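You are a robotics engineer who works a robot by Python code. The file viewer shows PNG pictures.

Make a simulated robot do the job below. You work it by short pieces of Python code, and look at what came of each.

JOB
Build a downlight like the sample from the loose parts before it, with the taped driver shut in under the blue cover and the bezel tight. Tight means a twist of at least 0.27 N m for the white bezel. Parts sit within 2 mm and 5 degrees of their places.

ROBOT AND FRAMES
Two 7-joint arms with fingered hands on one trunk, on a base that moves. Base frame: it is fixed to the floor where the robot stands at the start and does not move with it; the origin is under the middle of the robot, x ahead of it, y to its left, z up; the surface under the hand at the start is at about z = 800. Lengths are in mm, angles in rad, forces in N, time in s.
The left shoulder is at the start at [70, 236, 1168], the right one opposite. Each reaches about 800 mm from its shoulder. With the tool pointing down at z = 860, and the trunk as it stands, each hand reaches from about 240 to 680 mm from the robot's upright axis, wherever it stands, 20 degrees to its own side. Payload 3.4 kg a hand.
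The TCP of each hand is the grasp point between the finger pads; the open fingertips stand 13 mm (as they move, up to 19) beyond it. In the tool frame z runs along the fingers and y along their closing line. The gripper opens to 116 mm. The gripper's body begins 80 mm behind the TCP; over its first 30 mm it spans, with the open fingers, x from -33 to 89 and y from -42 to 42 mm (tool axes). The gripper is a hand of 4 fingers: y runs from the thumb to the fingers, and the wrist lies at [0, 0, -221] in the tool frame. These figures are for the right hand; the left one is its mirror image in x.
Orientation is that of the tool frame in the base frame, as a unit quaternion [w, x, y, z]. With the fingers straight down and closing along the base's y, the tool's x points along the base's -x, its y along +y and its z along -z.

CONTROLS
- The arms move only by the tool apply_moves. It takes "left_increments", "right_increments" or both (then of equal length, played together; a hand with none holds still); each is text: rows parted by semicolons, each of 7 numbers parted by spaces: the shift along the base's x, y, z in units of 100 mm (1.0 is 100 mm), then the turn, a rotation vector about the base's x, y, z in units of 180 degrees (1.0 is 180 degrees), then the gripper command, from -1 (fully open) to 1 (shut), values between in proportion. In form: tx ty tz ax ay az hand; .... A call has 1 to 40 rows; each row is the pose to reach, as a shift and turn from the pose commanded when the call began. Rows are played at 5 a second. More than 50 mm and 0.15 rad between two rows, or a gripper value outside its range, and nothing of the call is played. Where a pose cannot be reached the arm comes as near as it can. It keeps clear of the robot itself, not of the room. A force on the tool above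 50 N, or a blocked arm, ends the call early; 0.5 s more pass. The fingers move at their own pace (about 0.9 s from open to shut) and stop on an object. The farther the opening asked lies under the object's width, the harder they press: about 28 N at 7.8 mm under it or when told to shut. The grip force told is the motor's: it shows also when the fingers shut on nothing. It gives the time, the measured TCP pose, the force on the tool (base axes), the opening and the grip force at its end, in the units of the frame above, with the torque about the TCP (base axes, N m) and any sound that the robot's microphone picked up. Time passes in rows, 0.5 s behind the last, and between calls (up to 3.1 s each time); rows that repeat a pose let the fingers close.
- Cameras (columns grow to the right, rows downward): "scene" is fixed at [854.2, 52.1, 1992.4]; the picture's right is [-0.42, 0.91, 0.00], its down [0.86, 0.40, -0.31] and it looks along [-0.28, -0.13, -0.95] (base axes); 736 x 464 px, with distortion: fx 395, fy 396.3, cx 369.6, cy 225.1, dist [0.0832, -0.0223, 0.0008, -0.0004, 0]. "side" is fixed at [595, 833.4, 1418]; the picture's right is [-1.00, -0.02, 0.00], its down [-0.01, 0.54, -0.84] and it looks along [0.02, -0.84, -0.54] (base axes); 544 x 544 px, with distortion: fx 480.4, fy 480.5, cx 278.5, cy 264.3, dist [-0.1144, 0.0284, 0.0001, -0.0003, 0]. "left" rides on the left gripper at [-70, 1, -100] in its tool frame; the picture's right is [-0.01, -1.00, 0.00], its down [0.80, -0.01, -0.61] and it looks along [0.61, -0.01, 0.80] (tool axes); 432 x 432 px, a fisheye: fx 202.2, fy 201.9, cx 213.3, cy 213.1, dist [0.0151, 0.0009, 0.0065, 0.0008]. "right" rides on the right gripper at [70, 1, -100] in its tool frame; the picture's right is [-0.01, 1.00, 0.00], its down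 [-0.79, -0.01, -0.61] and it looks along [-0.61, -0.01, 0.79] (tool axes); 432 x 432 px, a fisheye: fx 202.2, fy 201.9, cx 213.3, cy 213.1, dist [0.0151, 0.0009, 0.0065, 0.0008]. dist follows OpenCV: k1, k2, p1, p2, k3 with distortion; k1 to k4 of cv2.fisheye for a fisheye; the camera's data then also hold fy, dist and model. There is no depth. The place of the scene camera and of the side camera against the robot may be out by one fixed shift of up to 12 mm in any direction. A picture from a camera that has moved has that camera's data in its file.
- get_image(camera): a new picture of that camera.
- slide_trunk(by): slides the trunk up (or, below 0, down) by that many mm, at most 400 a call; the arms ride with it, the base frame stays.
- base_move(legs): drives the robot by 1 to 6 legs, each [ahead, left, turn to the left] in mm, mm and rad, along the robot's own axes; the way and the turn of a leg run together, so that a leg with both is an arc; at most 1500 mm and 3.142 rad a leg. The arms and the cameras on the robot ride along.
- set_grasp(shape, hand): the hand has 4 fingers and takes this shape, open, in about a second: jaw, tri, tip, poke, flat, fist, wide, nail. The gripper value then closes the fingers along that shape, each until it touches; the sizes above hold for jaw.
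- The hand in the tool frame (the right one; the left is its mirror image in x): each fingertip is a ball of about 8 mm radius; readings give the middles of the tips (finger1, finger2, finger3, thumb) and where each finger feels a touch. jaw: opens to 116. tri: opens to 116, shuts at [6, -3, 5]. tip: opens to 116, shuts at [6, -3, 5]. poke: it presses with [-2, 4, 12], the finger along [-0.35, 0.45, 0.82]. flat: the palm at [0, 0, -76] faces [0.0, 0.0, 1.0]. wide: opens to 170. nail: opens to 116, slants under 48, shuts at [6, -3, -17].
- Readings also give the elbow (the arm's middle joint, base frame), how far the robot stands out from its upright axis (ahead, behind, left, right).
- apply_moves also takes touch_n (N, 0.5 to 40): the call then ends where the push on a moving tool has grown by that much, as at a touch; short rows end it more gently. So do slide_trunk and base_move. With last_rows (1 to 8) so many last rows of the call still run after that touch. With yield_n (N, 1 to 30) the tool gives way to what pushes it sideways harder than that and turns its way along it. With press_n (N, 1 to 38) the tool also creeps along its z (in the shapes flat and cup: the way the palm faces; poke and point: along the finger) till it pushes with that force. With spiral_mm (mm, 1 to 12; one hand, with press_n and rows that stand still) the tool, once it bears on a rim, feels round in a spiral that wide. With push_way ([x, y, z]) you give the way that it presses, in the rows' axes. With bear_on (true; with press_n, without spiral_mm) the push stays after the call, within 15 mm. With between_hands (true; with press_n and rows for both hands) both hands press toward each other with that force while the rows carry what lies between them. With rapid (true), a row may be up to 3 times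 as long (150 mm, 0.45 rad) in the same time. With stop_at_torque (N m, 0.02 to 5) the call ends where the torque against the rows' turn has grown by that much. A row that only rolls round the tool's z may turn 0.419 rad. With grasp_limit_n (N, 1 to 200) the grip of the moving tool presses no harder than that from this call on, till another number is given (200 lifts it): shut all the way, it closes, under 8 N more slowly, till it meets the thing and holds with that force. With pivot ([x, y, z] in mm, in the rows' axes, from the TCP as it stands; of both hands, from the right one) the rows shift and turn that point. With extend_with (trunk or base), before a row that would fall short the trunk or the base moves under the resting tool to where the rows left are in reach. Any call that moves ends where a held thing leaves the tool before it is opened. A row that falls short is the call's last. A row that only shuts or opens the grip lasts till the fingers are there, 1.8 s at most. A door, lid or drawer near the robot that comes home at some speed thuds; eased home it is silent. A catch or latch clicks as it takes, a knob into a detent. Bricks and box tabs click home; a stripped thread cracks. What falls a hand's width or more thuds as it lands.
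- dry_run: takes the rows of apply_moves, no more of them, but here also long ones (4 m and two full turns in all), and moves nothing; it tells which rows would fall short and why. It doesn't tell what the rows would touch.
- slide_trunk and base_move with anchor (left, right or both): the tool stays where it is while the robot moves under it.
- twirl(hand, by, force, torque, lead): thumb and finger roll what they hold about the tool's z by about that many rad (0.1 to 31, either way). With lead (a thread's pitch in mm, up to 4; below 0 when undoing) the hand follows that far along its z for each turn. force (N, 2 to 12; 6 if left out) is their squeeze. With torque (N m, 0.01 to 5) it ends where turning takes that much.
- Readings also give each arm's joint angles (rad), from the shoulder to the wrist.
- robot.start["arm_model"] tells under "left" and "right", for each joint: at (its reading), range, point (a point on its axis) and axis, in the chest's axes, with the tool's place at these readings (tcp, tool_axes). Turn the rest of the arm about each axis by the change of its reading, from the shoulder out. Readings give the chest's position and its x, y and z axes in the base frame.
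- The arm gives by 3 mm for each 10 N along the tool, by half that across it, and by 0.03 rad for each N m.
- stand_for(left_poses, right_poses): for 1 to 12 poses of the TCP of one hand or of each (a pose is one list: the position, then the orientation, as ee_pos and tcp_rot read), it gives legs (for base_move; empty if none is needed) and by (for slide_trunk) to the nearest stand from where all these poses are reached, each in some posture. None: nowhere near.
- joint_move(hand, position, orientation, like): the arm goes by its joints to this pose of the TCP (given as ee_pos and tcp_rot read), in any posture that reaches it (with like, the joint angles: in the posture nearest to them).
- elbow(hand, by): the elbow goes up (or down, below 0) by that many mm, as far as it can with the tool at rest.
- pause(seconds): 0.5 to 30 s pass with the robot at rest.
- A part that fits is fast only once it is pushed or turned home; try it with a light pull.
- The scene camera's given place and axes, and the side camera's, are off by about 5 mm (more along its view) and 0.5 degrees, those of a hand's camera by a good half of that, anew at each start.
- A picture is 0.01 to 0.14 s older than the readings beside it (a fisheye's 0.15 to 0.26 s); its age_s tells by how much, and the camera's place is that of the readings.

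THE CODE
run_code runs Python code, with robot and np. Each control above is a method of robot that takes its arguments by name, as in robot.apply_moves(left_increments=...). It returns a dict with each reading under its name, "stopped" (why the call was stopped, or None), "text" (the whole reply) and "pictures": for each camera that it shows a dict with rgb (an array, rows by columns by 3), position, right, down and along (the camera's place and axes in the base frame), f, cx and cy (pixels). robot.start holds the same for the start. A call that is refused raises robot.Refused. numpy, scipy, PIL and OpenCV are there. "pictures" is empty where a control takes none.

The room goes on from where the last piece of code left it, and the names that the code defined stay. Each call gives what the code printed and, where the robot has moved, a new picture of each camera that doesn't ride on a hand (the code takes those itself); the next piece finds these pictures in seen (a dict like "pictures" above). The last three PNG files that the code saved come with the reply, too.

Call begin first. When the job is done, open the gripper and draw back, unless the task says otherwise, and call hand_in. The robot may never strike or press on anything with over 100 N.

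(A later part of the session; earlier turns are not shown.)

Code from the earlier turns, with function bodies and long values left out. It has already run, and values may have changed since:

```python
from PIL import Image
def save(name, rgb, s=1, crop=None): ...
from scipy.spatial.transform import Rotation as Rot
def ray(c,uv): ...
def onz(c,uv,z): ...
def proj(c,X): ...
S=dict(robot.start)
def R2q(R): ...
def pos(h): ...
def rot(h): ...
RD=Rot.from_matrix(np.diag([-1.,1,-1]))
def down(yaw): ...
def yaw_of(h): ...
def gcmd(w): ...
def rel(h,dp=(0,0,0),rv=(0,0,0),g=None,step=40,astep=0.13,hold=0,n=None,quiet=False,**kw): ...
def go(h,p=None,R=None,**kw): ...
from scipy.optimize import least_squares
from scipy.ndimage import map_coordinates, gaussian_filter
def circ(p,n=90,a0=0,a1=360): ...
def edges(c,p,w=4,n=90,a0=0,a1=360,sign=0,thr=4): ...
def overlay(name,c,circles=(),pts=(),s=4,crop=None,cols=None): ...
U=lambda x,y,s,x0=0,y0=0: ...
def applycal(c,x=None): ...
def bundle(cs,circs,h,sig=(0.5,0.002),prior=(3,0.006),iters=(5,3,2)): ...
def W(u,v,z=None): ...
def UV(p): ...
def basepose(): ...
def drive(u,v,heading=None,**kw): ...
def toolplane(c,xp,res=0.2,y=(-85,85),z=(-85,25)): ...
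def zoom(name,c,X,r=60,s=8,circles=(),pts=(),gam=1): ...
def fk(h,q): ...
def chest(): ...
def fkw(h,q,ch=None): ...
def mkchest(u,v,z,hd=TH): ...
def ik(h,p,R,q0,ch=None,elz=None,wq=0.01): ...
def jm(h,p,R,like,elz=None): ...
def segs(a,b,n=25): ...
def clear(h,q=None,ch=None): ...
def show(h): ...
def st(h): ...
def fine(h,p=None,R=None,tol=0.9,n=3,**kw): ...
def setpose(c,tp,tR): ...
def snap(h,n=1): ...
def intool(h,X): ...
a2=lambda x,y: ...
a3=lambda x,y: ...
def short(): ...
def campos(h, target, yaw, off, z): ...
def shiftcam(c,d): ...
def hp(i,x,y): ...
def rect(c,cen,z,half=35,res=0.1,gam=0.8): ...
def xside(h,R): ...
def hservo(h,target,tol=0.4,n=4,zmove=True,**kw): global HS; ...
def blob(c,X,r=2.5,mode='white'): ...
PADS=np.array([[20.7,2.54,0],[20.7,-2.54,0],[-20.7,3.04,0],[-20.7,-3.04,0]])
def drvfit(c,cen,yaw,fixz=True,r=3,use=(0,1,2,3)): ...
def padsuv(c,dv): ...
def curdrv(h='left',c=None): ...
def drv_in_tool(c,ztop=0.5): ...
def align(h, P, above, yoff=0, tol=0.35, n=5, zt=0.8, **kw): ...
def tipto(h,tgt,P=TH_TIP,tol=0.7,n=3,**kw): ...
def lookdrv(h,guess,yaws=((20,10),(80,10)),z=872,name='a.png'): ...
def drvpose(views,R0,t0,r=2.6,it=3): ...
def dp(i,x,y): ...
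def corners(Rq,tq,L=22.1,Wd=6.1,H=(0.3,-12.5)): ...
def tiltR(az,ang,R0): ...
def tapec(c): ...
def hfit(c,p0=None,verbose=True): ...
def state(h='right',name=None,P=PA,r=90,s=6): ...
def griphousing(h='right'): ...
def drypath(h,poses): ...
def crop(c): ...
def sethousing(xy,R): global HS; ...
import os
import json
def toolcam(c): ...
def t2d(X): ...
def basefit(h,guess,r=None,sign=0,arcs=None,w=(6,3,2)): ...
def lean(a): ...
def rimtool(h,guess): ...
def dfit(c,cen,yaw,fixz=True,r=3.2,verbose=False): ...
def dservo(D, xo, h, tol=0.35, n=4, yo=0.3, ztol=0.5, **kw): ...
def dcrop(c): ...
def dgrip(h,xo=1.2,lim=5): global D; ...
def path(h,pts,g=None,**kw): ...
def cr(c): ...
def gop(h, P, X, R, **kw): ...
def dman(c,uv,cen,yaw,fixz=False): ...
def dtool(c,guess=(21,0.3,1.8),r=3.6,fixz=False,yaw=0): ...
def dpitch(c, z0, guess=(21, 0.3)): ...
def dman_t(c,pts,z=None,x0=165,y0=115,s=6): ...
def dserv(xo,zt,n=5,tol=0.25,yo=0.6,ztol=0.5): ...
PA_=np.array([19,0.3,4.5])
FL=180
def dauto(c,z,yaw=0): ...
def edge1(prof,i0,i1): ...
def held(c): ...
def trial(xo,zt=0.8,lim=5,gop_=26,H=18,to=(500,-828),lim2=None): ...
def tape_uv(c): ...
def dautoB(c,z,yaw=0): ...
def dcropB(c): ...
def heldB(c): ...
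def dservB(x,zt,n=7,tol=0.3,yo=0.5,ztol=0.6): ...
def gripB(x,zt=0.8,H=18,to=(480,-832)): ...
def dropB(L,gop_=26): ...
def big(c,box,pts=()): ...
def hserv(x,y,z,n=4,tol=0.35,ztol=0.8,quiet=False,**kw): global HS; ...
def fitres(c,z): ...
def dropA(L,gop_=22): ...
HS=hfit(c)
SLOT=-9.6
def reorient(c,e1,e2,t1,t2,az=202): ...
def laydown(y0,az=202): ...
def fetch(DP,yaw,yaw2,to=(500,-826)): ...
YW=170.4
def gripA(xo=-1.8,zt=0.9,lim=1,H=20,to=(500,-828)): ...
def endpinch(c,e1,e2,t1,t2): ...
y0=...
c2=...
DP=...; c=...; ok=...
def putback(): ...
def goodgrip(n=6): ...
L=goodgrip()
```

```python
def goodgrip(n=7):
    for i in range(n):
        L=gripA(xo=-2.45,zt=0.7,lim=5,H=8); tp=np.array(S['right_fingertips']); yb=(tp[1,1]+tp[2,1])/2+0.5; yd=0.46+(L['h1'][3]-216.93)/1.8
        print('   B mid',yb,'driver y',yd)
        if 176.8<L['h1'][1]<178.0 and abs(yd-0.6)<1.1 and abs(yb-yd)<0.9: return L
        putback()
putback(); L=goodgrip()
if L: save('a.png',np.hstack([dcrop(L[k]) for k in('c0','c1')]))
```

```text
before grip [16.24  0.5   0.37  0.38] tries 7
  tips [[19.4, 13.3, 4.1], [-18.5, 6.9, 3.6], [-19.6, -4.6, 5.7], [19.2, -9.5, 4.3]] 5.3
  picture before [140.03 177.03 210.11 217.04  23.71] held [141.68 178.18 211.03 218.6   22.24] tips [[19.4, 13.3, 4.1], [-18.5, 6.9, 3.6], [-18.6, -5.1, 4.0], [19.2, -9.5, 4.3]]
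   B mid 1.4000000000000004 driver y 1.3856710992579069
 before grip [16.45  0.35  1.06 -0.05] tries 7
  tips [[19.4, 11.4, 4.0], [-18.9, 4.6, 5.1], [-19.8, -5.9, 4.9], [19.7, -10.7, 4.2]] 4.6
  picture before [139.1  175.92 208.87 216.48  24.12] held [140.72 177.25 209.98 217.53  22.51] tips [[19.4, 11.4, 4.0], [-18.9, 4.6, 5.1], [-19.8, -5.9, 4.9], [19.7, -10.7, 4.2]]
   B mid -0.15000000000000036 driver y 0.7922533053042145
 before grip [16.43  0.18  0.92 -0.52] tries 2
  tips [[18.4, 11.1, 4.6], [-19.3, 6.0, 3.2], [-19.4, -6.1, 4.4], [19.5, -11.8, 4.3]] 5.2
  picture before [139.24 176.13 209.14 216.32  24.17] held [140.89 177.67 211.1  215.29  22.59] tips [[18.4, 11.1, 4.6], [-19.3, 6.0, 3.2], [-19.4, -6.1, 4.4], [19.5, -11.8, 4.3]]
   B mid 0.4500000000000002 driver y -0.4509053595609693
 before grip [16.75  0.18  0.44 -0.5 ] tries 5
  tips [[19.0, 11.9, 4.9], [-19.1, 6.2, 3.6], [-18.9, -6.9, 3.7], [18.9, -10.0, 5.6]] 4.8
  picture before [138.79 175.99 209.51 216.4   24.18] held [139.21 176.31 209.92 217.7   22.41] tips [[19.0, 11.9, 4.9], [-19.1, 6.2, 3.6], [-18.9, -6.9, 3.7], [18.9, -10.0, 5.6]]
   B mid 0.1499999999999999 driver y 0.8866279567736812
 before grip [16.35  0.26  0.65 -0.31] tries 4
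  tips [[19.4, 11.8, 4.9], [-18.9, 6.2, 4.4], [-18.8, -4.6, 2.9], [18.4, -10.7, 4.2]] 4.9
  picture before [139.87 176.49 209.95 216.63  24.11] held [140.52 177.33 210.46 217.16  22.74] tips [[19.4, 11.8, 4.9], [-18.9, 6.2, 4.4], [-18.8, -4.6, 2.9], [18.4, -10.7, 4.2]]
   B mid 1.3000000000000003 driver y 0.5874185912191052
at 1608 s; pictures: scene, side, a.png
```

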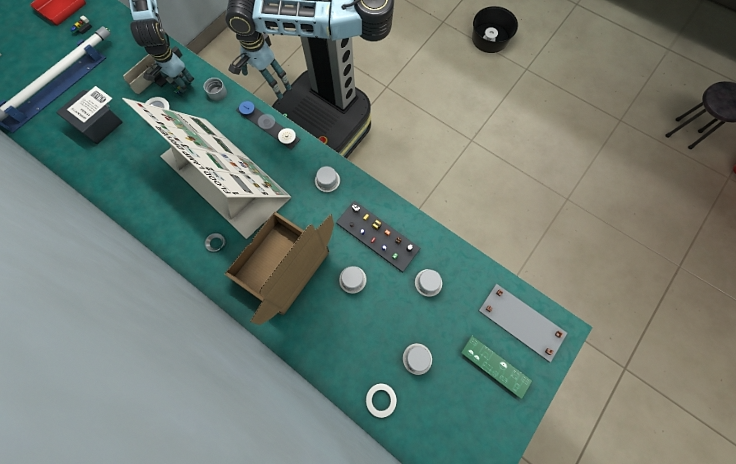

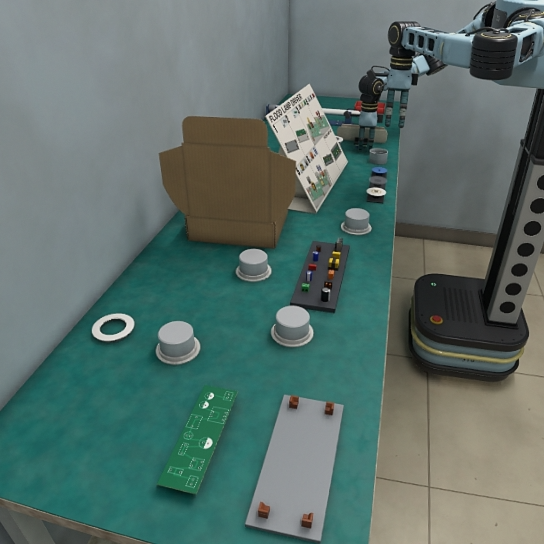

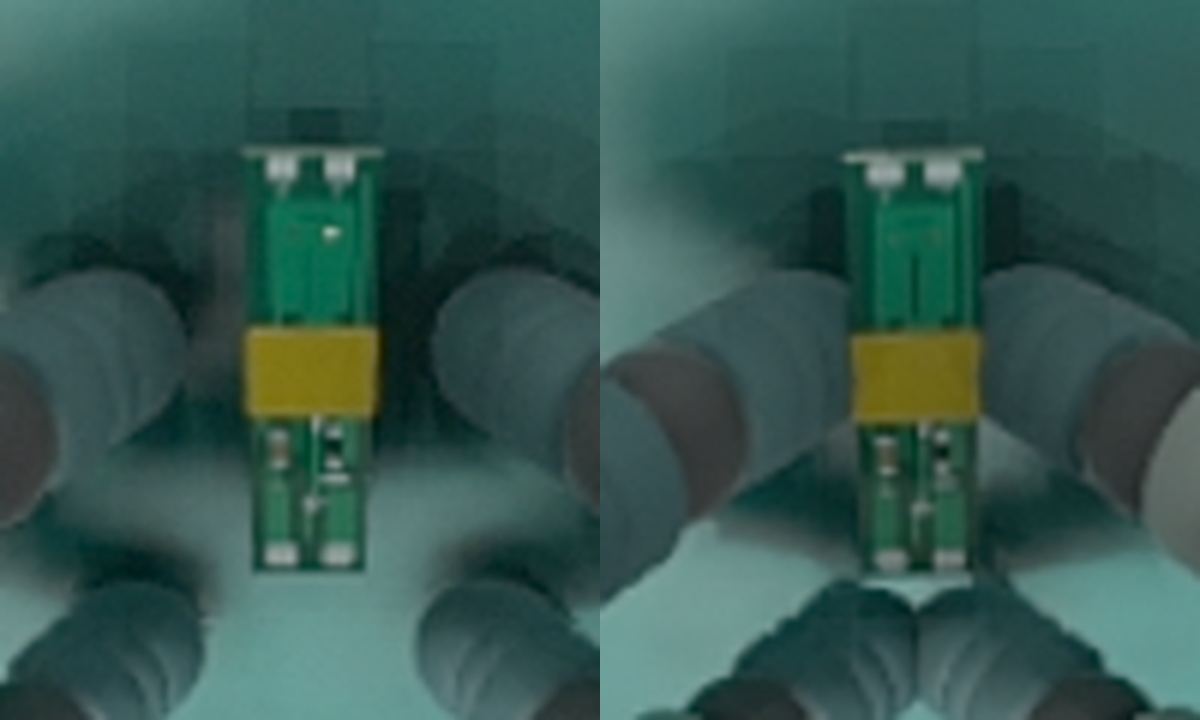

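```python
def heldyaw(c):
    ct=toolcam(c); u=tape_uv(c); X=onz(ct,u,0.3); P=Rot.from_euler('z',FL,degrees=True).apply(PADS)+X+[1,0,-0.4]
    b=np.array([blob(ct,Y,2.8) for Y in P]); a=onz(ct,b[:2].mean(0),0); f=onz(ct,b[2:].mean(0),0); d=f-a
    return np.degrees(np.arctan2(d[1],d[0])),(a[1]+f[1])/2
dyaw,yd=heldyaw(L['c1']); print(dyaw,yd,heldyaw(L['c0']),L['t0'])
R=down(SLOT+180-dyaw)
rel('right',[0,0,52],step=8,quiet=True)
go('right',np.r_[(HS[:3]-R.apply([18.5,0.6,0]))[:2],872],R,step=10,hold=2)
c,t=hserv(18.6,0.6,19,n=3,tol=0.5); print(held(c),heldyaw(c))
rel('right',[0,0,-(t[2]-3)],step=1.5,touch_n=2,hold=2); c,t=hserv(18.6,0.6,3,n=0); print(held(c))
ct=toolcam(c); save('a.png',zoom(None,ct,t2d(t),r=90,s=6,gam=0.7,circles=[np.r_[t2d(t),32.5]]))
```

```text
0.7867339751710073 0.8130027285441925 (np.float64(-0.2991190630781638), np.float64(0.25520798966512687)) [16.35  0.26  0.65 -0.31]
right pos [ 248.7 -803.3  873.7] ypr [169.79   0.    -0.  ] F [-0.2, 0.5, 0.3] T [0.01, -0.01, 0.01] w 4.0 gf 5.4 stop None
  rim in tool [20.23 -2.17 35.21] world [ 269.   -804.75  838.49]
  rim in tool [16.37  0.48 18.14] world [ 266.63 -805.18  838.16]
  rim in tool [20.71  0.82 16.94] world [ 269.04 -803.98  839.46]
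  rim in tool [16.58  0.83 19.98] world [ 266.77 -803.26  837.82]
[140.33 177.6  211.22 216.71  22.7 ] (np.float64(0.37247806740033024), np.float64(0.5129024722861192))
right pos [ 252.  -800.4  852.7] ypr [169.79   0.    -0.  ] F [-0.5, -0.7, -0.9] T [0.03, -0.02, 0.0] w 4.0 gf 5.0 stop stopped in row 6 (right hand): the force on the tool changed by as much as was asked; the commanded pose now lies on the row's line, as far along as the tool got
  rim in tool [18.29 -2.11 10.75] world [ 270.37 -801.57  841.95]
[140.74 177.54 213.29 216.94  23.11]
None origin 122 76 scale 6
at 1619 s; pictures: scene, side, a.png
```

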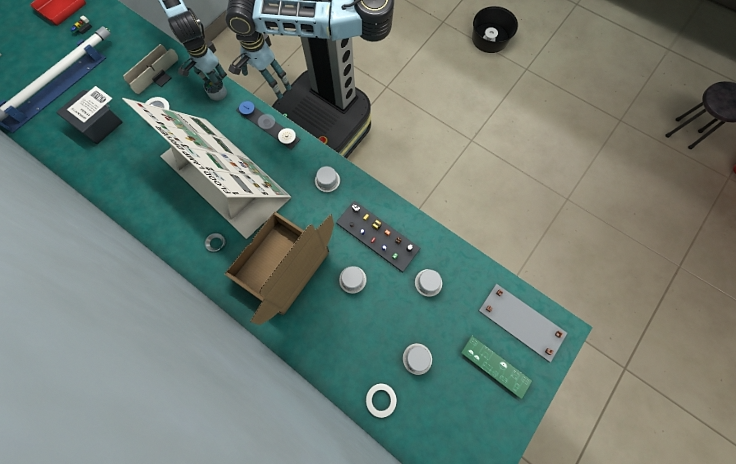

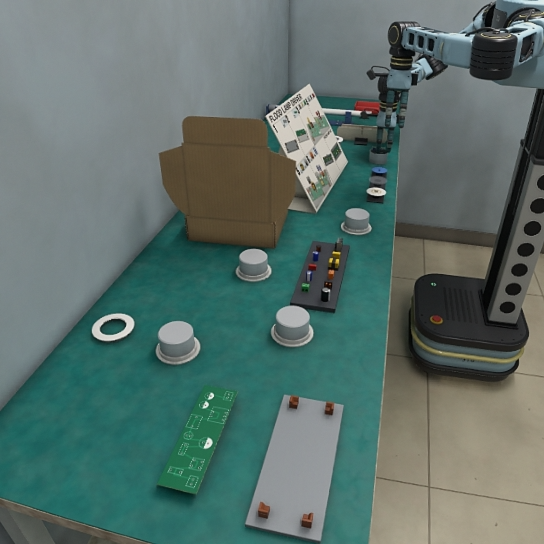

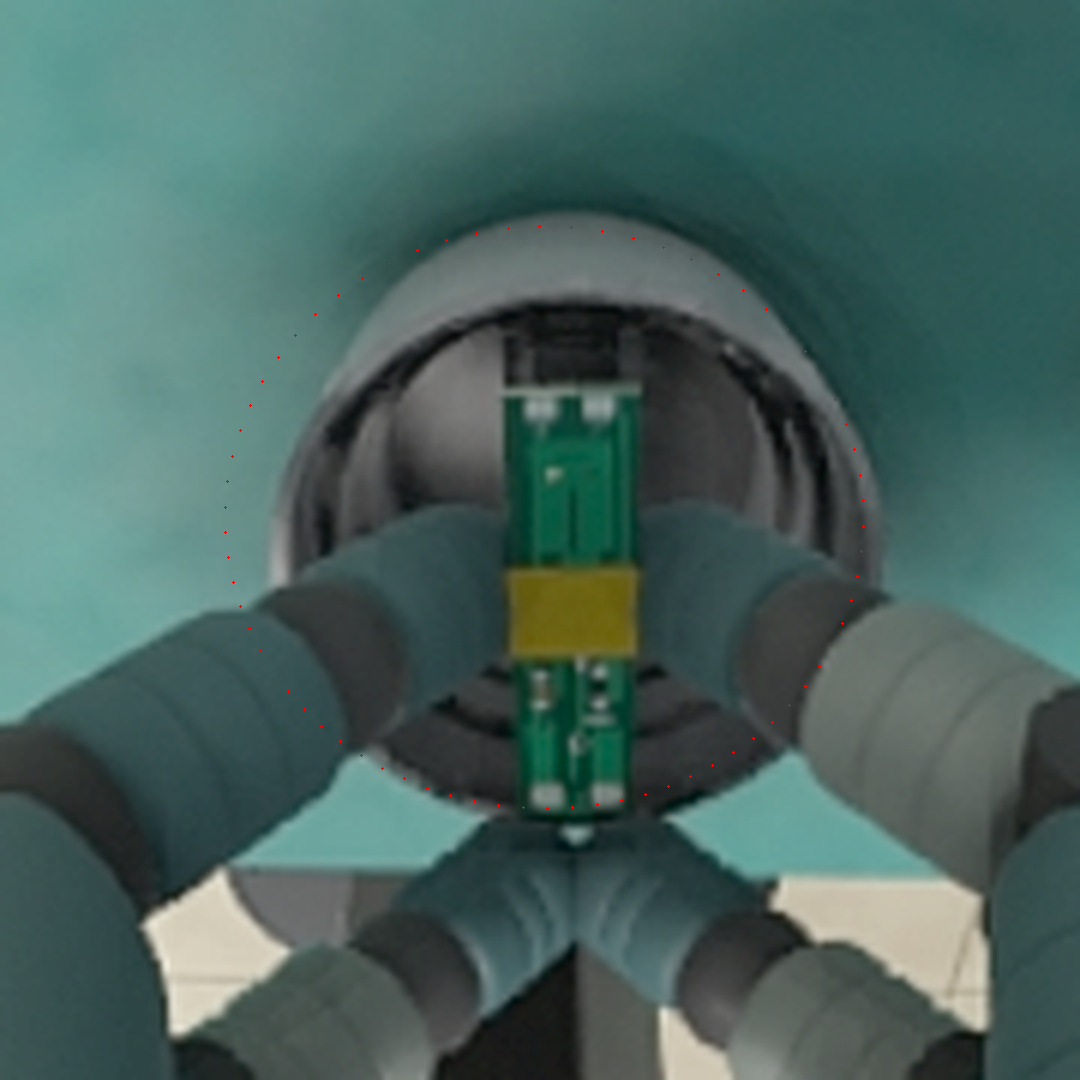

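```python
rel('right',[0,0,6],step=2,hold=2)
def chan(c,k):
    a=c['rgb'].astype(float)
    return gaussian_filter(a.mean(2),0.5) if k=='L' else gaussian_filter(200*(a[...,1]-a[...,0])/(a[...,1]+a[...,0]+10),0.5)
def edg(ct,im,p,w,arcs,pol,thr):
    out=[]
    for a0,a1 in arcs:
        n=int(abs(a1-a0)/2.5); X=circ(p,n,a0,a1); uv=proj(ct,X); q=list(p); q[3]+=0.5; nn=proj(ct,circ(q,n,a0,a1))-uv
        tg=proj(ct,circ(p,n,a0+0.5,a1+0.5))-uv; no=np.c_[tg[:,1],-tg[:,0]]; no*=np.sign((no*nn).sum(1))[:,None]; no/=np.linalg.norm(no,axis=1,keepdims=True)
        s=np.arange(-w,w+.01,0.1); pts=uv[:,None]+no[:,None]*s[None,:,None]
        m=pol*np.gradient(map_coordinates(im,[pts[...,1],pts[...,0]],order=3),0.1,axis=1)
        i=m.argmax(1); ok=(i>1)&(i<len(s)-2)&(m.max(1)>thr); out.append(pts[np.arange(n),i][ok])
    return np.vstack(out)
HM=[dict(dz=0,R=30.2,arcs=[(115,245)],ch='L',pol=1,thr=6),dict(dz=0,R=32.5,arcs=[(88,118),(242,272),(22,42),(318,338)],ch='C',pol=1,thr=4),dict(dz=-38.5,R=31.3,arcs=[(140,220)],ch='C',pol=1,thr=4)]
def mfit(c,guess,model=None,ws=(9,5,3,2),freeR=False,verbose=False):
    model=model or HM; ct=toolcam(c); p=t2d(guess).astype(float); ims={k:chan(ct,k) for k in set(m['ch'] for m in model)}; o=np.array(ct['position'])
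    for w in ws:
        E=[edg(ct,ims[m['ch']],np.r_[p+[0,0,m['dz']],m['R']],w,m['arcs'],m['pol'],m['thr']) for m in model]; D_=[ray(ct,e) if len(e) else np.zeros((0,3)) for e in E]
        def res(x,split=False):
            out=[]
            for m,d in zip(model,D_):
                t=(x[2]+m['dz']-o[2])/d[:,2]; P=o+d*t[:,None]; out.append((np.hypot(P[:,0]-x[0],P[:,1]-x[1])-m['R'])*(1 if split else 200/t))
            return out if split else np.concatenate(out)
        if freeR: return [(float(np.median(r)),float(np.std(r)),len(r)) for r in res(p,True)]
        p=least_squares(res,p,loss='cauchy',f_scale=0.5).x
    r=res(p,True); q=[(round(float(np.median(a)),2),round(float(np.median(abs(a))),2),len(a)) if len(a) else None for a in r]
    if verbose: print('   fit quality',q)
    return RD.inv().apply(p),q
def loadpic(i,h='right'):
    j=json.load(open('pics/%d_%s.json'%(i,h))); j['rgb']=np.array(Image.open('pics/%d_%s.png'%(i,h)).convert('RGB')); j['h']=h; return j
ids=sorted(int(f.split('_')[0]) for f in os.listdir('pics') if f.endswith('right.png') and 1360<int(f.split('_')[0])<1426)
for i in ids[::2]:
    c=loadpic(i); ct=toolcam(c); z=c['position'][2]-100-839.8
    p=hfit(ct,np.r_[-17.8,0.5,-z,32.5],verbose=False); t=RD.inv().apply(p[:3]); print(i,t,[tuple(np.round(a,2)) for a in mfit(c,t,ws=(2.5,),freeR=True)])
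```

```text
right pos [ 251.3 -800.   859.9] ypr [169.79   0.    -0.  ] F [0.1, -0.4, 0.0] T [-0.03, 0.03, 0.0] w 3.7 gf 5.2 stop None
1363 [ 10.04   2.   -14.92] [(np.float64(-0.1), np.float64(0.0), np.float64(1.0)), (np.float64(-0.03), np.float64(0.13), np.float64(6.0)), (np.float64(-1.16), np.float64(0.0), np.float64(1.0))]
1377 [20.11  1.14 32.32] [(np.float64(0.27), np.float64(0.56), np.float64(52.0)), (np.float64(0.22), np.float64(0.22), np.float64(25.0)), (np.float64(1.35), np.float64(0.13), np.float64(32.0))]
1380 [17.45  0.93 17.24] [(np.float64(0.12), np.float64(0.5), np.float64(51.0)), (np.float64(0.06), np.float64(0.72), np.float64(39.0)), (np.float64(1.33), np.float64(0.13), np.float64(32.0))]
1383 [17.88  0.59 16.43] [(np.float64(0.3), np.float64(0.43), np.float64(51.0)), (np.float64(0.06), np.float64(0.68), np.float64(39.0)), (np.float64(1.39), np.float64(0.11), np.float64(32.0))]
1386 [18.36  1.32 16.82] [(np.float64(0.03), np.float64(0.59), np.float64(50.0)), (np.float64(0.06), np.float64(0.63), np.float64(39.0)), (np.float64(1.32), np.float64(0.11), np.float64(32.0))]
1389 [18.92  1.28 17.62] [(np.float64(0.36), np.float64(0.52), np.float64(51.0)), (np.float64(0.13), np.float64(0.64), np.float64(37.0)), (np.float64(1.29), np.float64(0.11), np.float64(32.0))]
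1392 [18.41  0.34 -1.42] [(np.float64(0.41), np.float64(0.16), np.float64(52.0)), (np.float64(0.06), np.float64(0.58), np.float64(38.0)), (np.float64(1.38), np.float64(0.13), np.float64(31.0))]
1395 [17.16  0.25 -2.12] [(np.float64(0.42), np.float64(0.15), np.float64(52.0)), (np.float64(0.22), np.float64(0.65), np.float64(37.0)), (np.float64(1.38), np.float64(0.11), np.float64(30.0))]
1398 [17.2   0.19 -2.12] [(np.float64(0.46), np.float64(0.25), np.float64(52.0)), (np.float64(0.14), np.float64(0.66), np.float64(38.0)), (np.float64(1.38), np.float64(0.13), np.float64(31.0))]
1401 [17.13 -0.12 -2.68] [(np.float64(0.38), np.float64(0.2), np.float64(52.0)), (np.float64(0.19), np.float64(0.69), np.float64(38.0)), (np.float64(1.34), np.float64(0.13), np.float64(30.0))]
1405 [17.85 -0.26  1.75] [(np.float64(0.37), np.float64(0.2), np.float64(52.0)), (np.float64(0.06), np.float64(0.67), np.float64(40.0)), (np.float64(1.41), np.float64(0.11), np.float64(32.0))]
1408 [17.91 -0.18  1.73] [(np.float64(0.34), np.float64(0.27), np.float64(52.0)), (np.float64(0.17), np.float64(0.66), np.float64(40.0)), (np.float64(1.38), np.float64(0.12), np.float64(32.0))]
1411 [16.86  1.02  1.67] [(np.float64(0.38), np.float64(0.34), np.float64(51.0)), (np.float64(0.17), np.float64(0.64), np.float64(38.0)), (np.float64(1.42), np.float64(0.09), np.float64(32.0))]
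1414 [17.87  0.41 -3.94] [(np.float64(0.41), np.float64(0.21), np.float64(52.0)), (np.float64(0.23), np.float64(0.61), np.float64(35.0)), (np.float64(1.3), np.float64(0.1), np.float64(31.0))]
1417 [17.53  0.42 -2.85] [(np.float64(0.46), np.float64(0.23), np.float64(52.0)), (np.float64(0.25), np.float64(0.64), np.float64(36.0)), (np.float64(1.44), np.float64(0.09), np.float64(31.0))]
1420 [17.23 -0.47 -1.95] [(np.float64(0.41), np.float64(0.21), np.float64(52.0)), (np.float64(0.32), np.float64(0.54), np.float64(37.0)), (np.float64(1.38), np.float64(0.12), np.float64(31.0))]
1423 [17.28 -0.3  -0.43] [(np.float64(0.38), np.float64(0.29), np.float64(52.0)), (np.float64(0.28), np.float64(0.63), np.float64(34.0)), (np.float64(1.18), np.float64(0.1), np.float64(32.0))]
at 1621 s; pictures: scene, side
```

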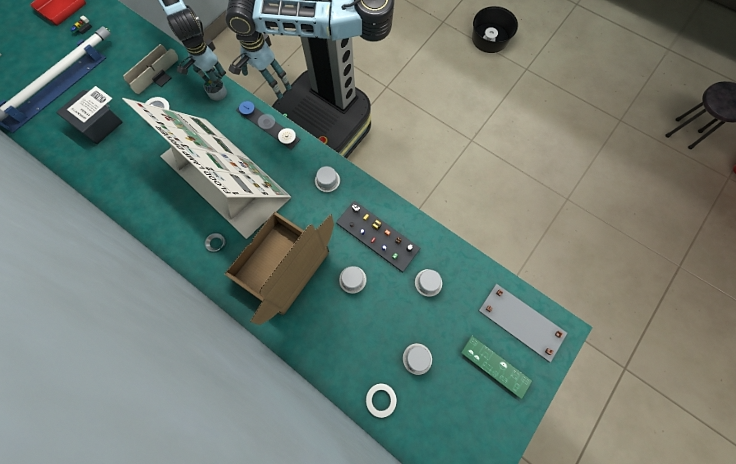

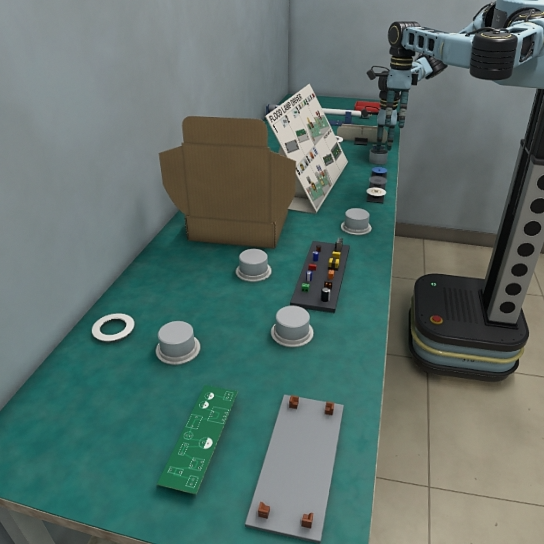

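```python
HM[0]['R']=30.6; HM[1]['R']=32.68; HM[2]['R']=32.67
for i in(1380,1392,1401,1411,1417):
    c=loadpic(i); print(i,*mfit(c,[18,0.5,c['position'][2]-100-839.8]))
TR=np.array([16.,0.5,pos('right')[2]-839.8])
def mshow(c,t): 
    ct=toolcam(c); p=t2d(t); return zoom(None,ct,p,r=80,s=6,gam=0.7,circles=[np.r_[p,32.6],np.r_[p,30.6],np.r_[p-[0,0,38.5],32.6]])
def mserv(x,y,z,n=4,tol=(0.4,0.3,0.8),**kw):
    global TR
    for i in range(n+1):
        c=snap('right',2); t,q=mfit(c,TR); TR=t.copy(); e=t-[x,y,z]; print('  rim in tool',t,'z',pos('right')[2],q)
        if any(a is None or a[1]>0.6 for a in q): print('  poor fit'); break
        if (abs(e)<tol).all() or i==n: break
        if abs(e[2])<tol[2]: e[2]=0
        p0=pos('right').copy(); r=rel('right',rot('right').apply(e),step=1.5,hold=2,quiet=True,**kw); TR=t-rot('right').inv().apply(pos('right')-p0)
        if r['stopped']: show('right'); break
    return c,t
c,t=mserv(19.2,0.6,18,n=4,tol=(0.6,0.6,1.5)); save('a.png',mshow(c,t)); print(held(c),heldyaw(c))
```

```text
1380 [17.28  1.04 18.31] [(-0.15, 0.21, 46), (0.15, 0.3, 38), (0.06, 0.11, 32)]
1392 [18.38  0.39 -1.52] [(0.01, 0.06, 52), (-0.17, 0.33, 35), (0.06, 0.13, 32)]
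1401 [17.14 -0.07 -3.05] [(0.02, 0.09, 52), (-0.1, 0.3, 35), (-0.0, 0.07, 32)]
1411 [16.93  1.08  1.25] [(0.0, 0.06, 51), (-0.13, 0.17, 35), (0.07, 0.07, 32)]
1417 [17.64  0.42 -3.5 ] [(0.04, 0.08, 51), (-0.1, 0.16, 30), (0.01, 0.07, 32)]
  rim in tool [13.61  0.79 23.25] z 859.9 [(-0.33, 0.33, 45), (0.11, 0.39, 40), (0.23, 0.23, 32)]
  rim in tool [19.13  1.24 16.69] z 854.3 [(-0.07, 0.13, 50), (-0.04, 0.25, 40), (0.14, 0.15, 32)]
  rim in tool [19.07  1.18 16.74] z 854.3 [(-0.07, 0.12, 51), (0.01, 0.29, 40), (0.07, 0.09, 32)]
None origin 137 81 scale 6
[140.42 177.61 212.36 216.94  23.01] (np.float64(0.6572577950605434), np.float64(0.6447721420614394))
at 1625 s; pictures: scene, side, a.png
```

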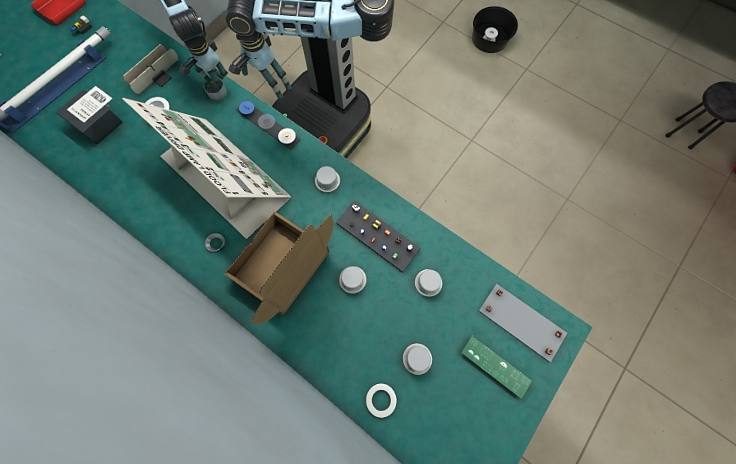

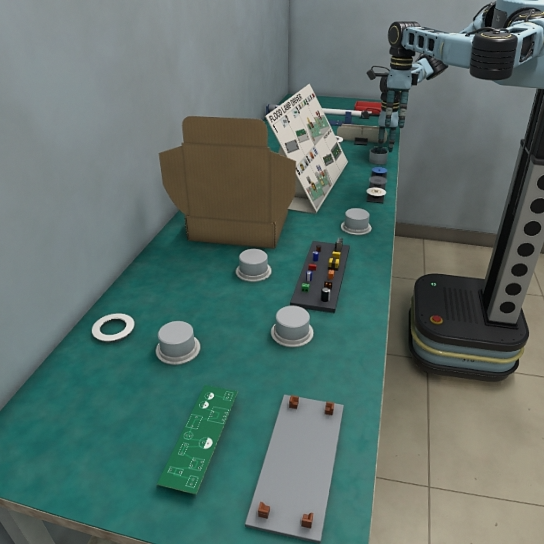

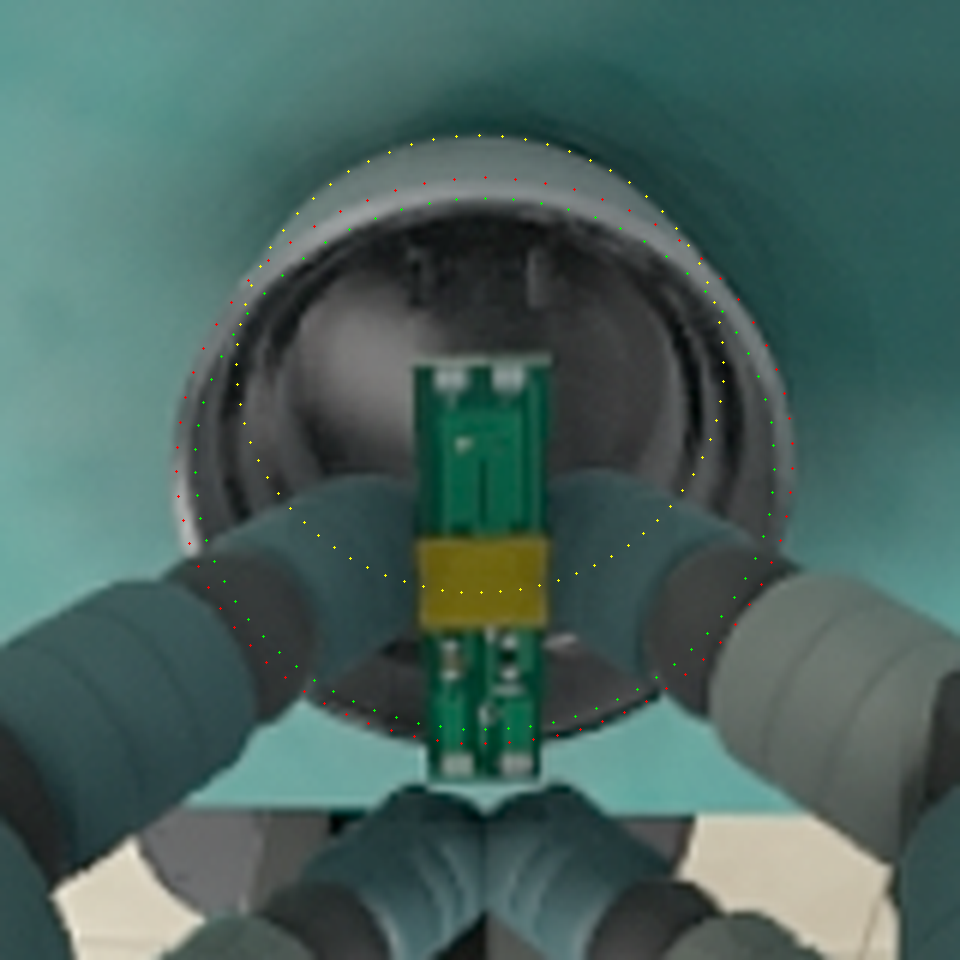

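```python
import inspect
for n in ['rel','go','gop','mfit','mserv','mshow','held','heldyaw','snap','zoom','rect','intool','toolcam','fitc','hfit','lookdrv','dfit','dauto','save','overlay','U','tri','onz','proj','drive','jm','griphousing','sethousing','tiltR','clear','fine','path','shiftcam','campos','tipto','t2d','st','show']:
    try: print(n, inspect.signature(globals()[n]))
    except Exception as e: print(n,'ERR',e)
print(pos('right'),yaw_of('right'),TR,HS,SLOT)
c=snap('right',2)
t=mfit(c,TR); print(t)
print(held(c))
mshow(c,t)
```

```text
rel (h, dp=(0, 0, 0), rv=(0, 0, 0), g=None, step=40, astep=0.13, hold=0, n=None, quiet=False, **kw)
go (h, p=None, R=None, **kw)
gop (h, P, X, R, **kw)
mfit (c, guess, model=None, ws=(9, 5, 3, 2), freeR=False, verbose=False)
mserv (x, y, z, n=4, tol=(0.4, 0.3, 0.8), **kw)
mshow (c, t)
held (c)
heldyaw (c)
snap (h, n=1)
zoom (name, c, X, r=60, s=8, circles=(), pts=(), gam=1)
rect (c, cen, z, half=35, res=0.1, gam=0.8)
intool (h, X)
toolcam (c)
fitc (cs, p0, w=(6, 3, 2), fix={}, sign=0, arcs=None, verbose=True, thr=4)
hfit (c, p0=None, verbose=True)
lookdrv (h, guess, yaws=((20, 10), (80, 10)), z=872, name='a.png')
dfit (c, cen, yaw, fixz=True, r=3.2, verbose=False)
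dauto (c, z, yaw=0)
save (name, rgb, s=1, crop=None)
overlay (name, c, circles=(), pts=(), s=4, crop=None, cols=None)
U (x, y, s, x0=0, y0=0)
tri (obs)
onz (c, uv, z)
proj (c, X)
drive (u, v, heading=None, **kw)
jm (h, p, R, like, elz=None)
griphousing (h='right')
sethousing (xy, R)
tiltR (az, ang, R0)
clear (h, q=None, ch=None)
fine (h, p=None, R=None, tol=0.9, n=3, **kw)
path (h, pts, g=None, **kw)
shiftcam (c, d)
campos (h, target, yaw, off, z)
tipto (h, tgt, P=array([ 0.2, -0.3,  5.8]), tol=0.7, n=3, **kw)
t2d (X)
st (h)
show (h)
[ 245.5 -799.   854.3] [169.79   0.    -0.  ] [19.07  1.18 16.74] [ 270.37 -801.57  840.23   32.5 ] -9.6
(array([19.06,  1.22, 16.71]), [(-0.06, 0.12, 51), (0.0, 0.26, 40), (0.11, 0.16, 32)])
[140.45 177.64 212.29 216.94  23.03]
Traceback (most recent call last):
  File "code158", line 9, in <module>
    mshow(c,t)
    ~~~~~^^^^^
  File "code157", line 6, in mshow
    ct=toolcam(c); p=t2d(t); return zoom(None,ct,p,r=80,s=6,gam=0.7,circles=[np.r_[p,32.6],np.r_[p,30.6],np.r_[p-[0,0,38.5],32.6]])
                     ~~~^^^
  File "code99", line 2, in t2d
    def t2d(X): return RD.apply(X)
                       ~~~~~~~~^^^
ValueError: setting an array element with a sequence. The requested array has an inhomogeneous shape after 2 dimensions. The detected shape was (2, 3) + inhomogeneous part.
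at 1625 s; pictures: none, as the robot has not moved
```

```python
im=mshow(c,t[0]); print(type(im), getattr(im,'shape',None))
save('a.png',np.asarray(im))
save('b.png',c['rgb'],2)
```

```text
None origin 137 81 scale 6
<class 'numpy.ndarray'> (960, 960, 3)
at 1625 s; pictures: a.png, b.png
```

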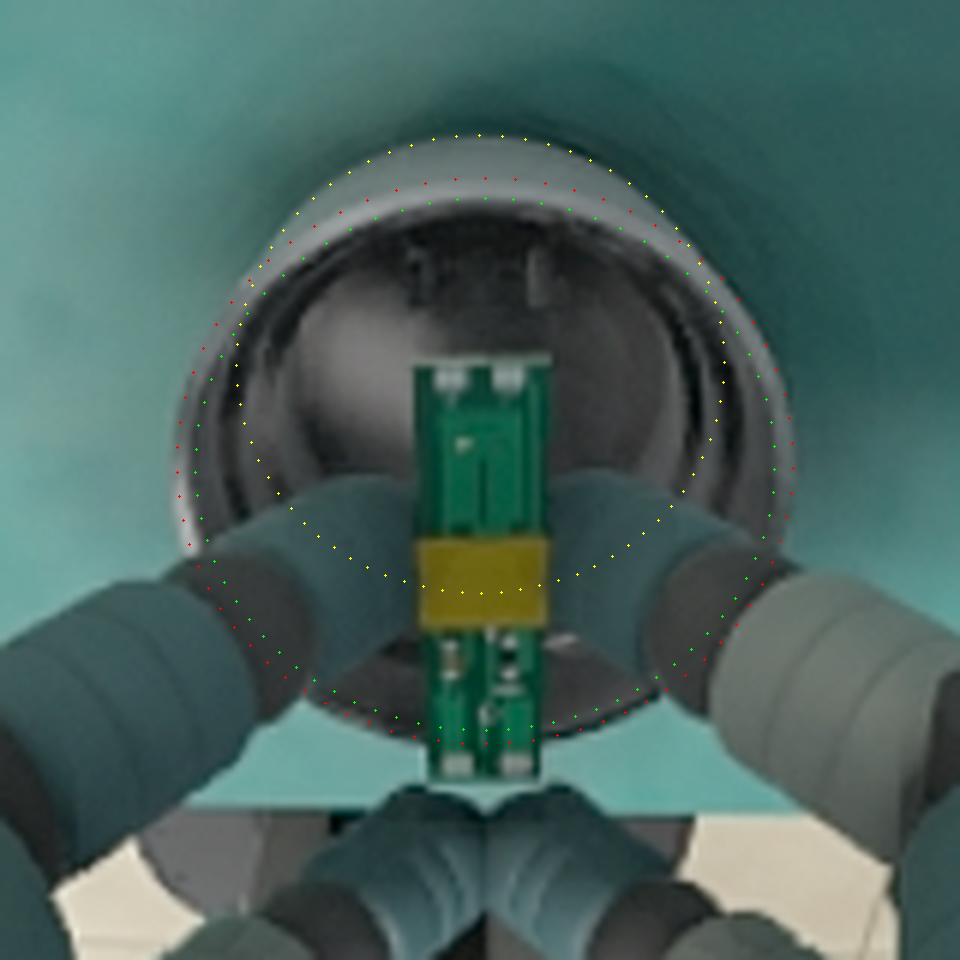

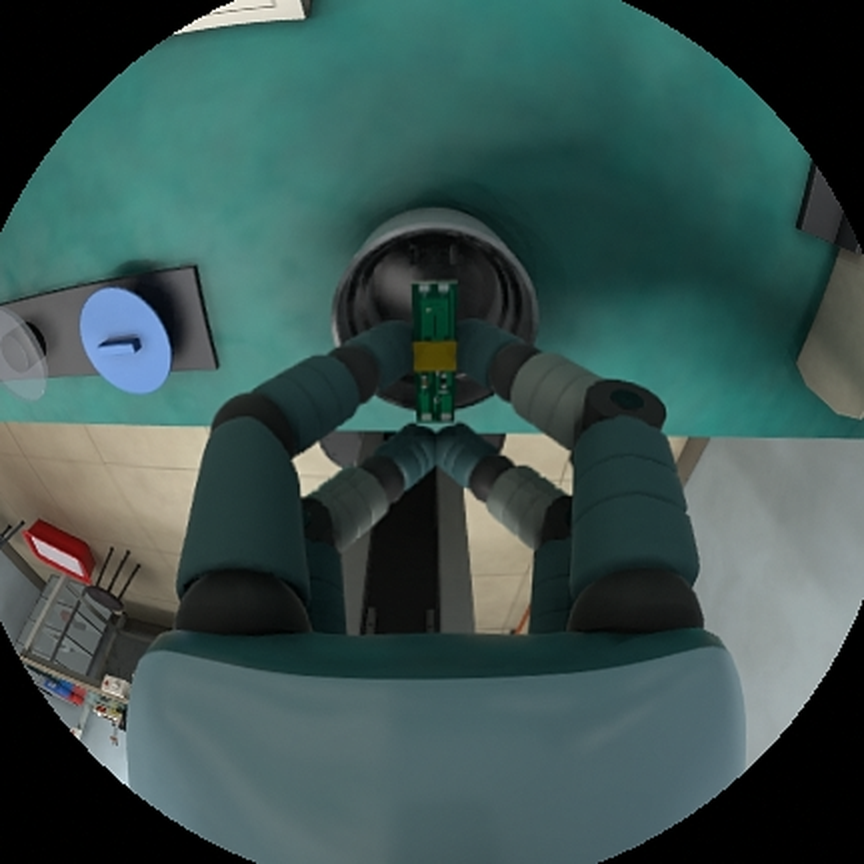

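```python
r=mserv(19.0,0.7,7,tol=(0.5,0.4,1.0),touch_n=2); print(r if not isinstance(r,tuple) else None, TR)
r=mserv(18.7,0.55,0,tol=(0.4,0.3,0.8),touch_n=2); print(TR)
c=snap('right',2); t=mfit(c,TR); print(t, held(c)); st('right')
save('a.png',mshow(c,t[0]))
```

```text
rim in tool [19.06  1.21 16.64] z 854.3 [(-0.06, 0.11, 51), (0.0, 0.24, 40), (0.07, 0.09, 32)]
  rim in tool [19.19 -0.55  5.69] z 844.3 [(-0.05, 0.16, 52), (-0.07, 0.17, 40), (0.14, 0.14, 32)]
  rim in tool [18.97  1.2   7.04] z 844.8 [(-0.06, 0.11, 52), (-0.0, 0.24, 40), (0.11, 0.14, 32)]
  rim in tool [18.98  1.13  6.89] z 844.7 [(-0.06, 0.11, 52), (-0.03, 0.18, 40), (0.07, 0.14, 32)]
  rim in tool [19.   -0.12  7.27] z 845.1 [(-0.06, 0.14, 52), (-0.01, 0.14, 40), (0.14, 0.14, 32)]
None [19.   -0.12  7.27]
  rim in tool [18.99 -0.16  7.37] z 845.1 [(-0.06, 0.16, 52), (-0.04, 0.18, 40), (0.14, 0.14, 32)]
  rim in tool [18.89  2.02  0.5 ] z 838.2 [(-0.06, 0.17, 52), (-0.02, 0.19, 39), (0.13, 0.13, 32)]
  rim in tool [18.89  0.61 -0.11] z 838.2 [(-0.07, 0.15, 52), (-0.11, 0.33, 37), (0.18, 0.18, 32)]
[18.89  0.61 -0.11]
(array([18.93,  0.62, -0.29]), [(-0.08, 0.18, 52), (-0.12, 0.29, 38), (0.17, 0.17, 32)]) [140.83 177.76 218.26 216.99  23.14]
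   elbow [  265.37 -1002.65] 1100.5 {'lid': 695, 'sheet': 141} [0.798, 0.337, -1.332, 1.553, -2.295, 1.501, -0.445] chest z 1281.9
None origin 136 93 scale 6
at 1634 s; pictures: scene, side, a.png
```

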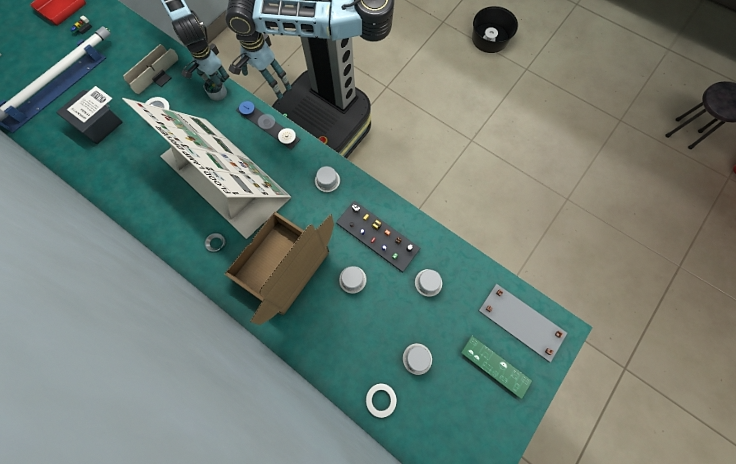

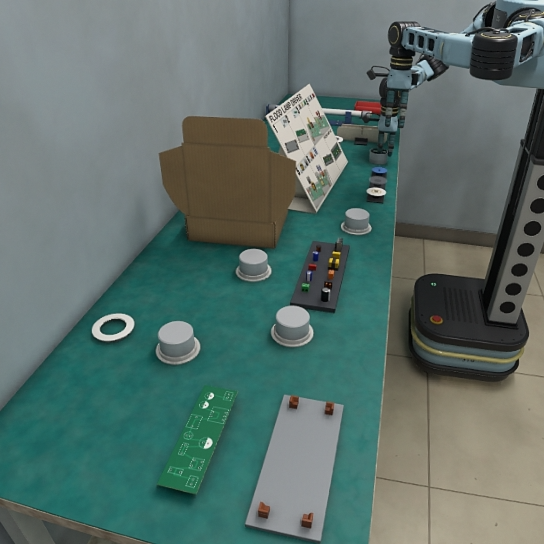

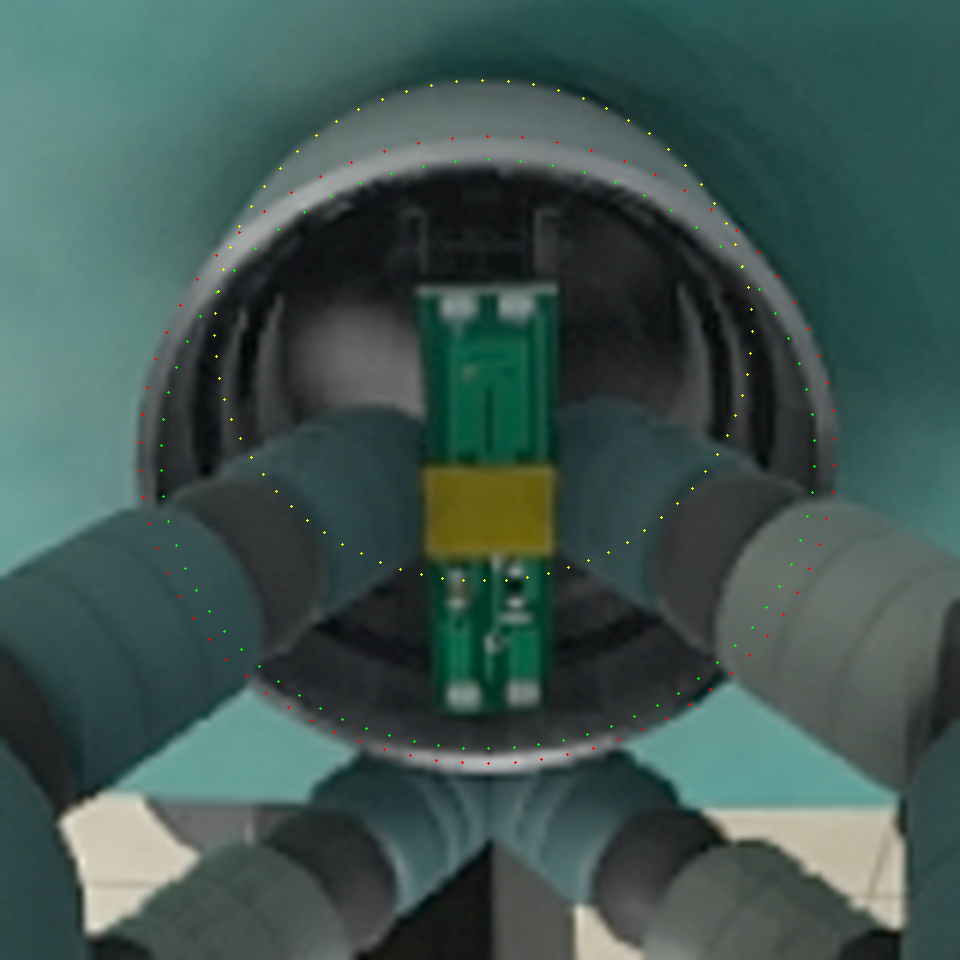

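```python
print(heldyaw(c))
r=mserv(18.2,0.55,-2.6,n=5,tol=(0.3,0.25,0.7),touch_n=2); print(TR)
c=snap('right',3); t=mfit(c,TR); print(t, held(c), heldyaw(c)); 
print({k:S[k] for k in S if 'right' in k and ('force' in k or 'touch' in k or 'open' in k)})
save('a.png',mshow(c,t[0]))
```

```text
(np.float64(0.6227935473502559), np.float64(0.6708935034378051))
  rim in tool [18.92  0.59 -0.19] z 838.2 [(-0.06, 0.16, 51), (-0.19, 0.3, 38), (0.13, 0.13, 32)]
  rim in tool [18.27 -0.9  -2.09] z 836.4 [(-0.1, 0.16, 52), (-0.1, 0.27, 36), (0.14, 0.14, 32)]
  rim in tool [18.33  0.73 -2.96] z 835.3 [(-0.05, 0.14, 52), (-0.09, 0.33, 36), (0.15, 0.15, 32)]
[18.33  0.73 -2.96]
(array([18.3 ,  0.76, -2.81]), [(-0.06, 0.15, 52), (-0.18, 0.25, 35), (0.14, 0.14, 32)]) [140.97 177.79 217.52 216.9   23.13] (np.float64(0.5991595584923692), np.float64(0.6160091769047363))
{'right_wrist_force': [0.0, -0.1, 0.3], 'right_grasp_force': 4.9, 'right_mean force': [-0.76, 0.27, 0.2], 'right_touch': [[19.0, 5.4, 4.0], None, None, [18.2, -5.3, 3.5]]}
None origin 137 97 scale 6
at 1637 s; pictures: scene, side, a.png
```

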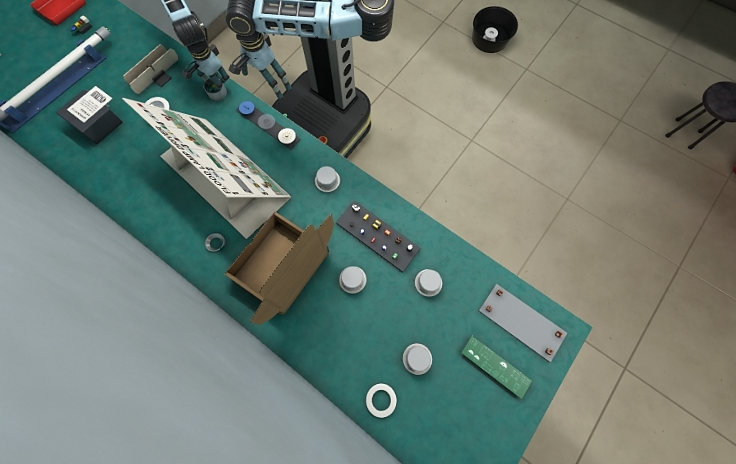

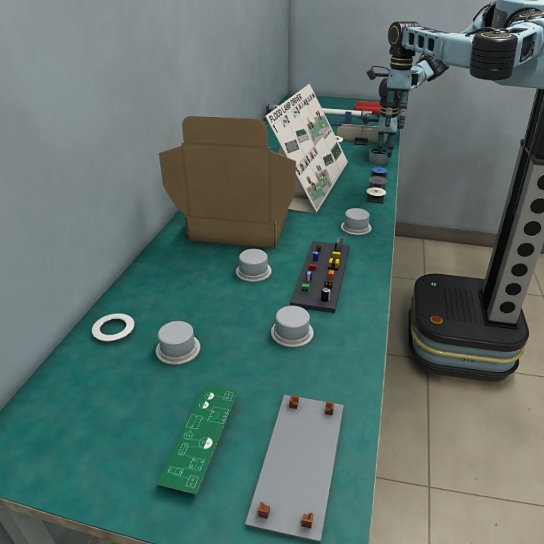

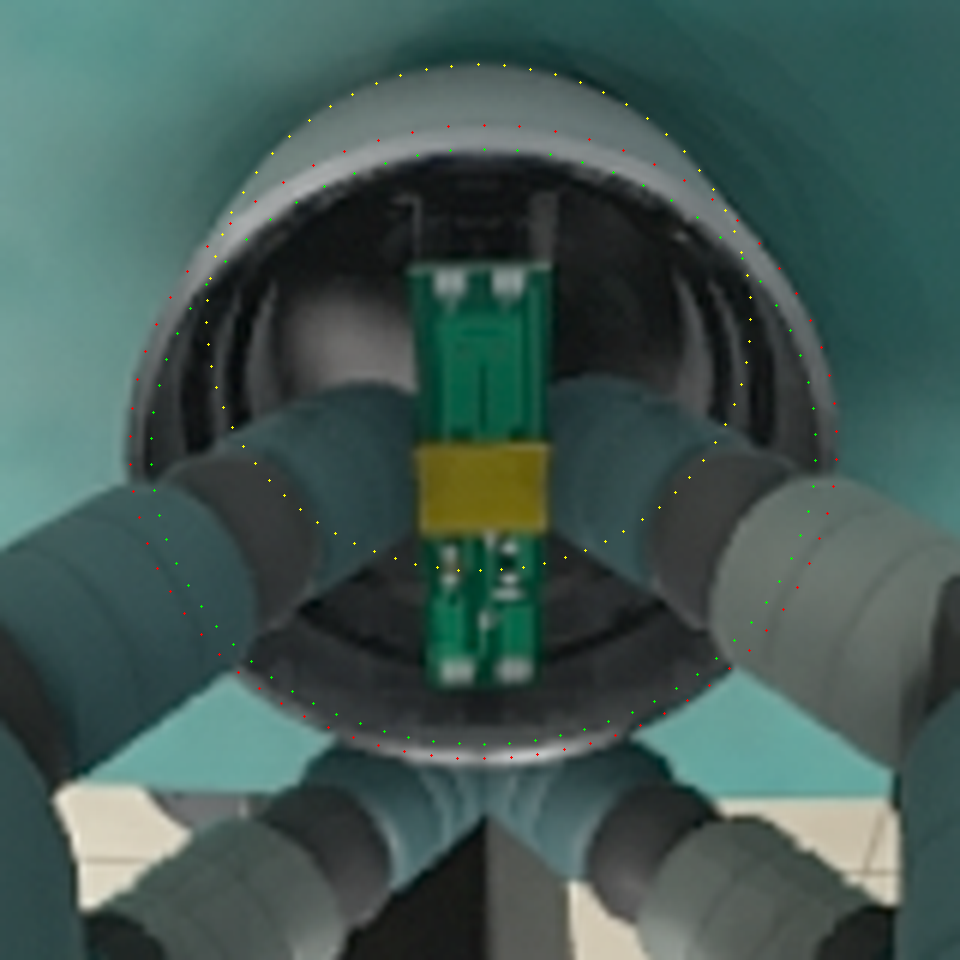

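```python
c=snap('right',6)
ct=toolcam(c)
t=mfit(c,TR)[0]; print(t)
p=t2d(t); print(p)
# rectified views at rib top level and at PCB top level
a=rect(ct,p[:2],p[2]-35,half=28,res=0.06,gam=0.55)
print(type(a), np.asarray(a).shape)
save('a.png',np.asarray(a))
zoom('b.png',ct,p+np.array([0,0,-15]),r=35,s=14,gam=0.55)
print(t2d(np.array([1.,0,0])),t2d(np.array([0,1.,0])))
```

```text
[18.3   0.76 -2.76]
[-18.3    0.76   2.76]
<class 'numpy.ndarray'> (934, 934, 3)
b.png origin 181 130 scale 14
[-1.  0.  0.] [0. 1. 0.]
at 1637 s; pictures: a.png, b.png
```

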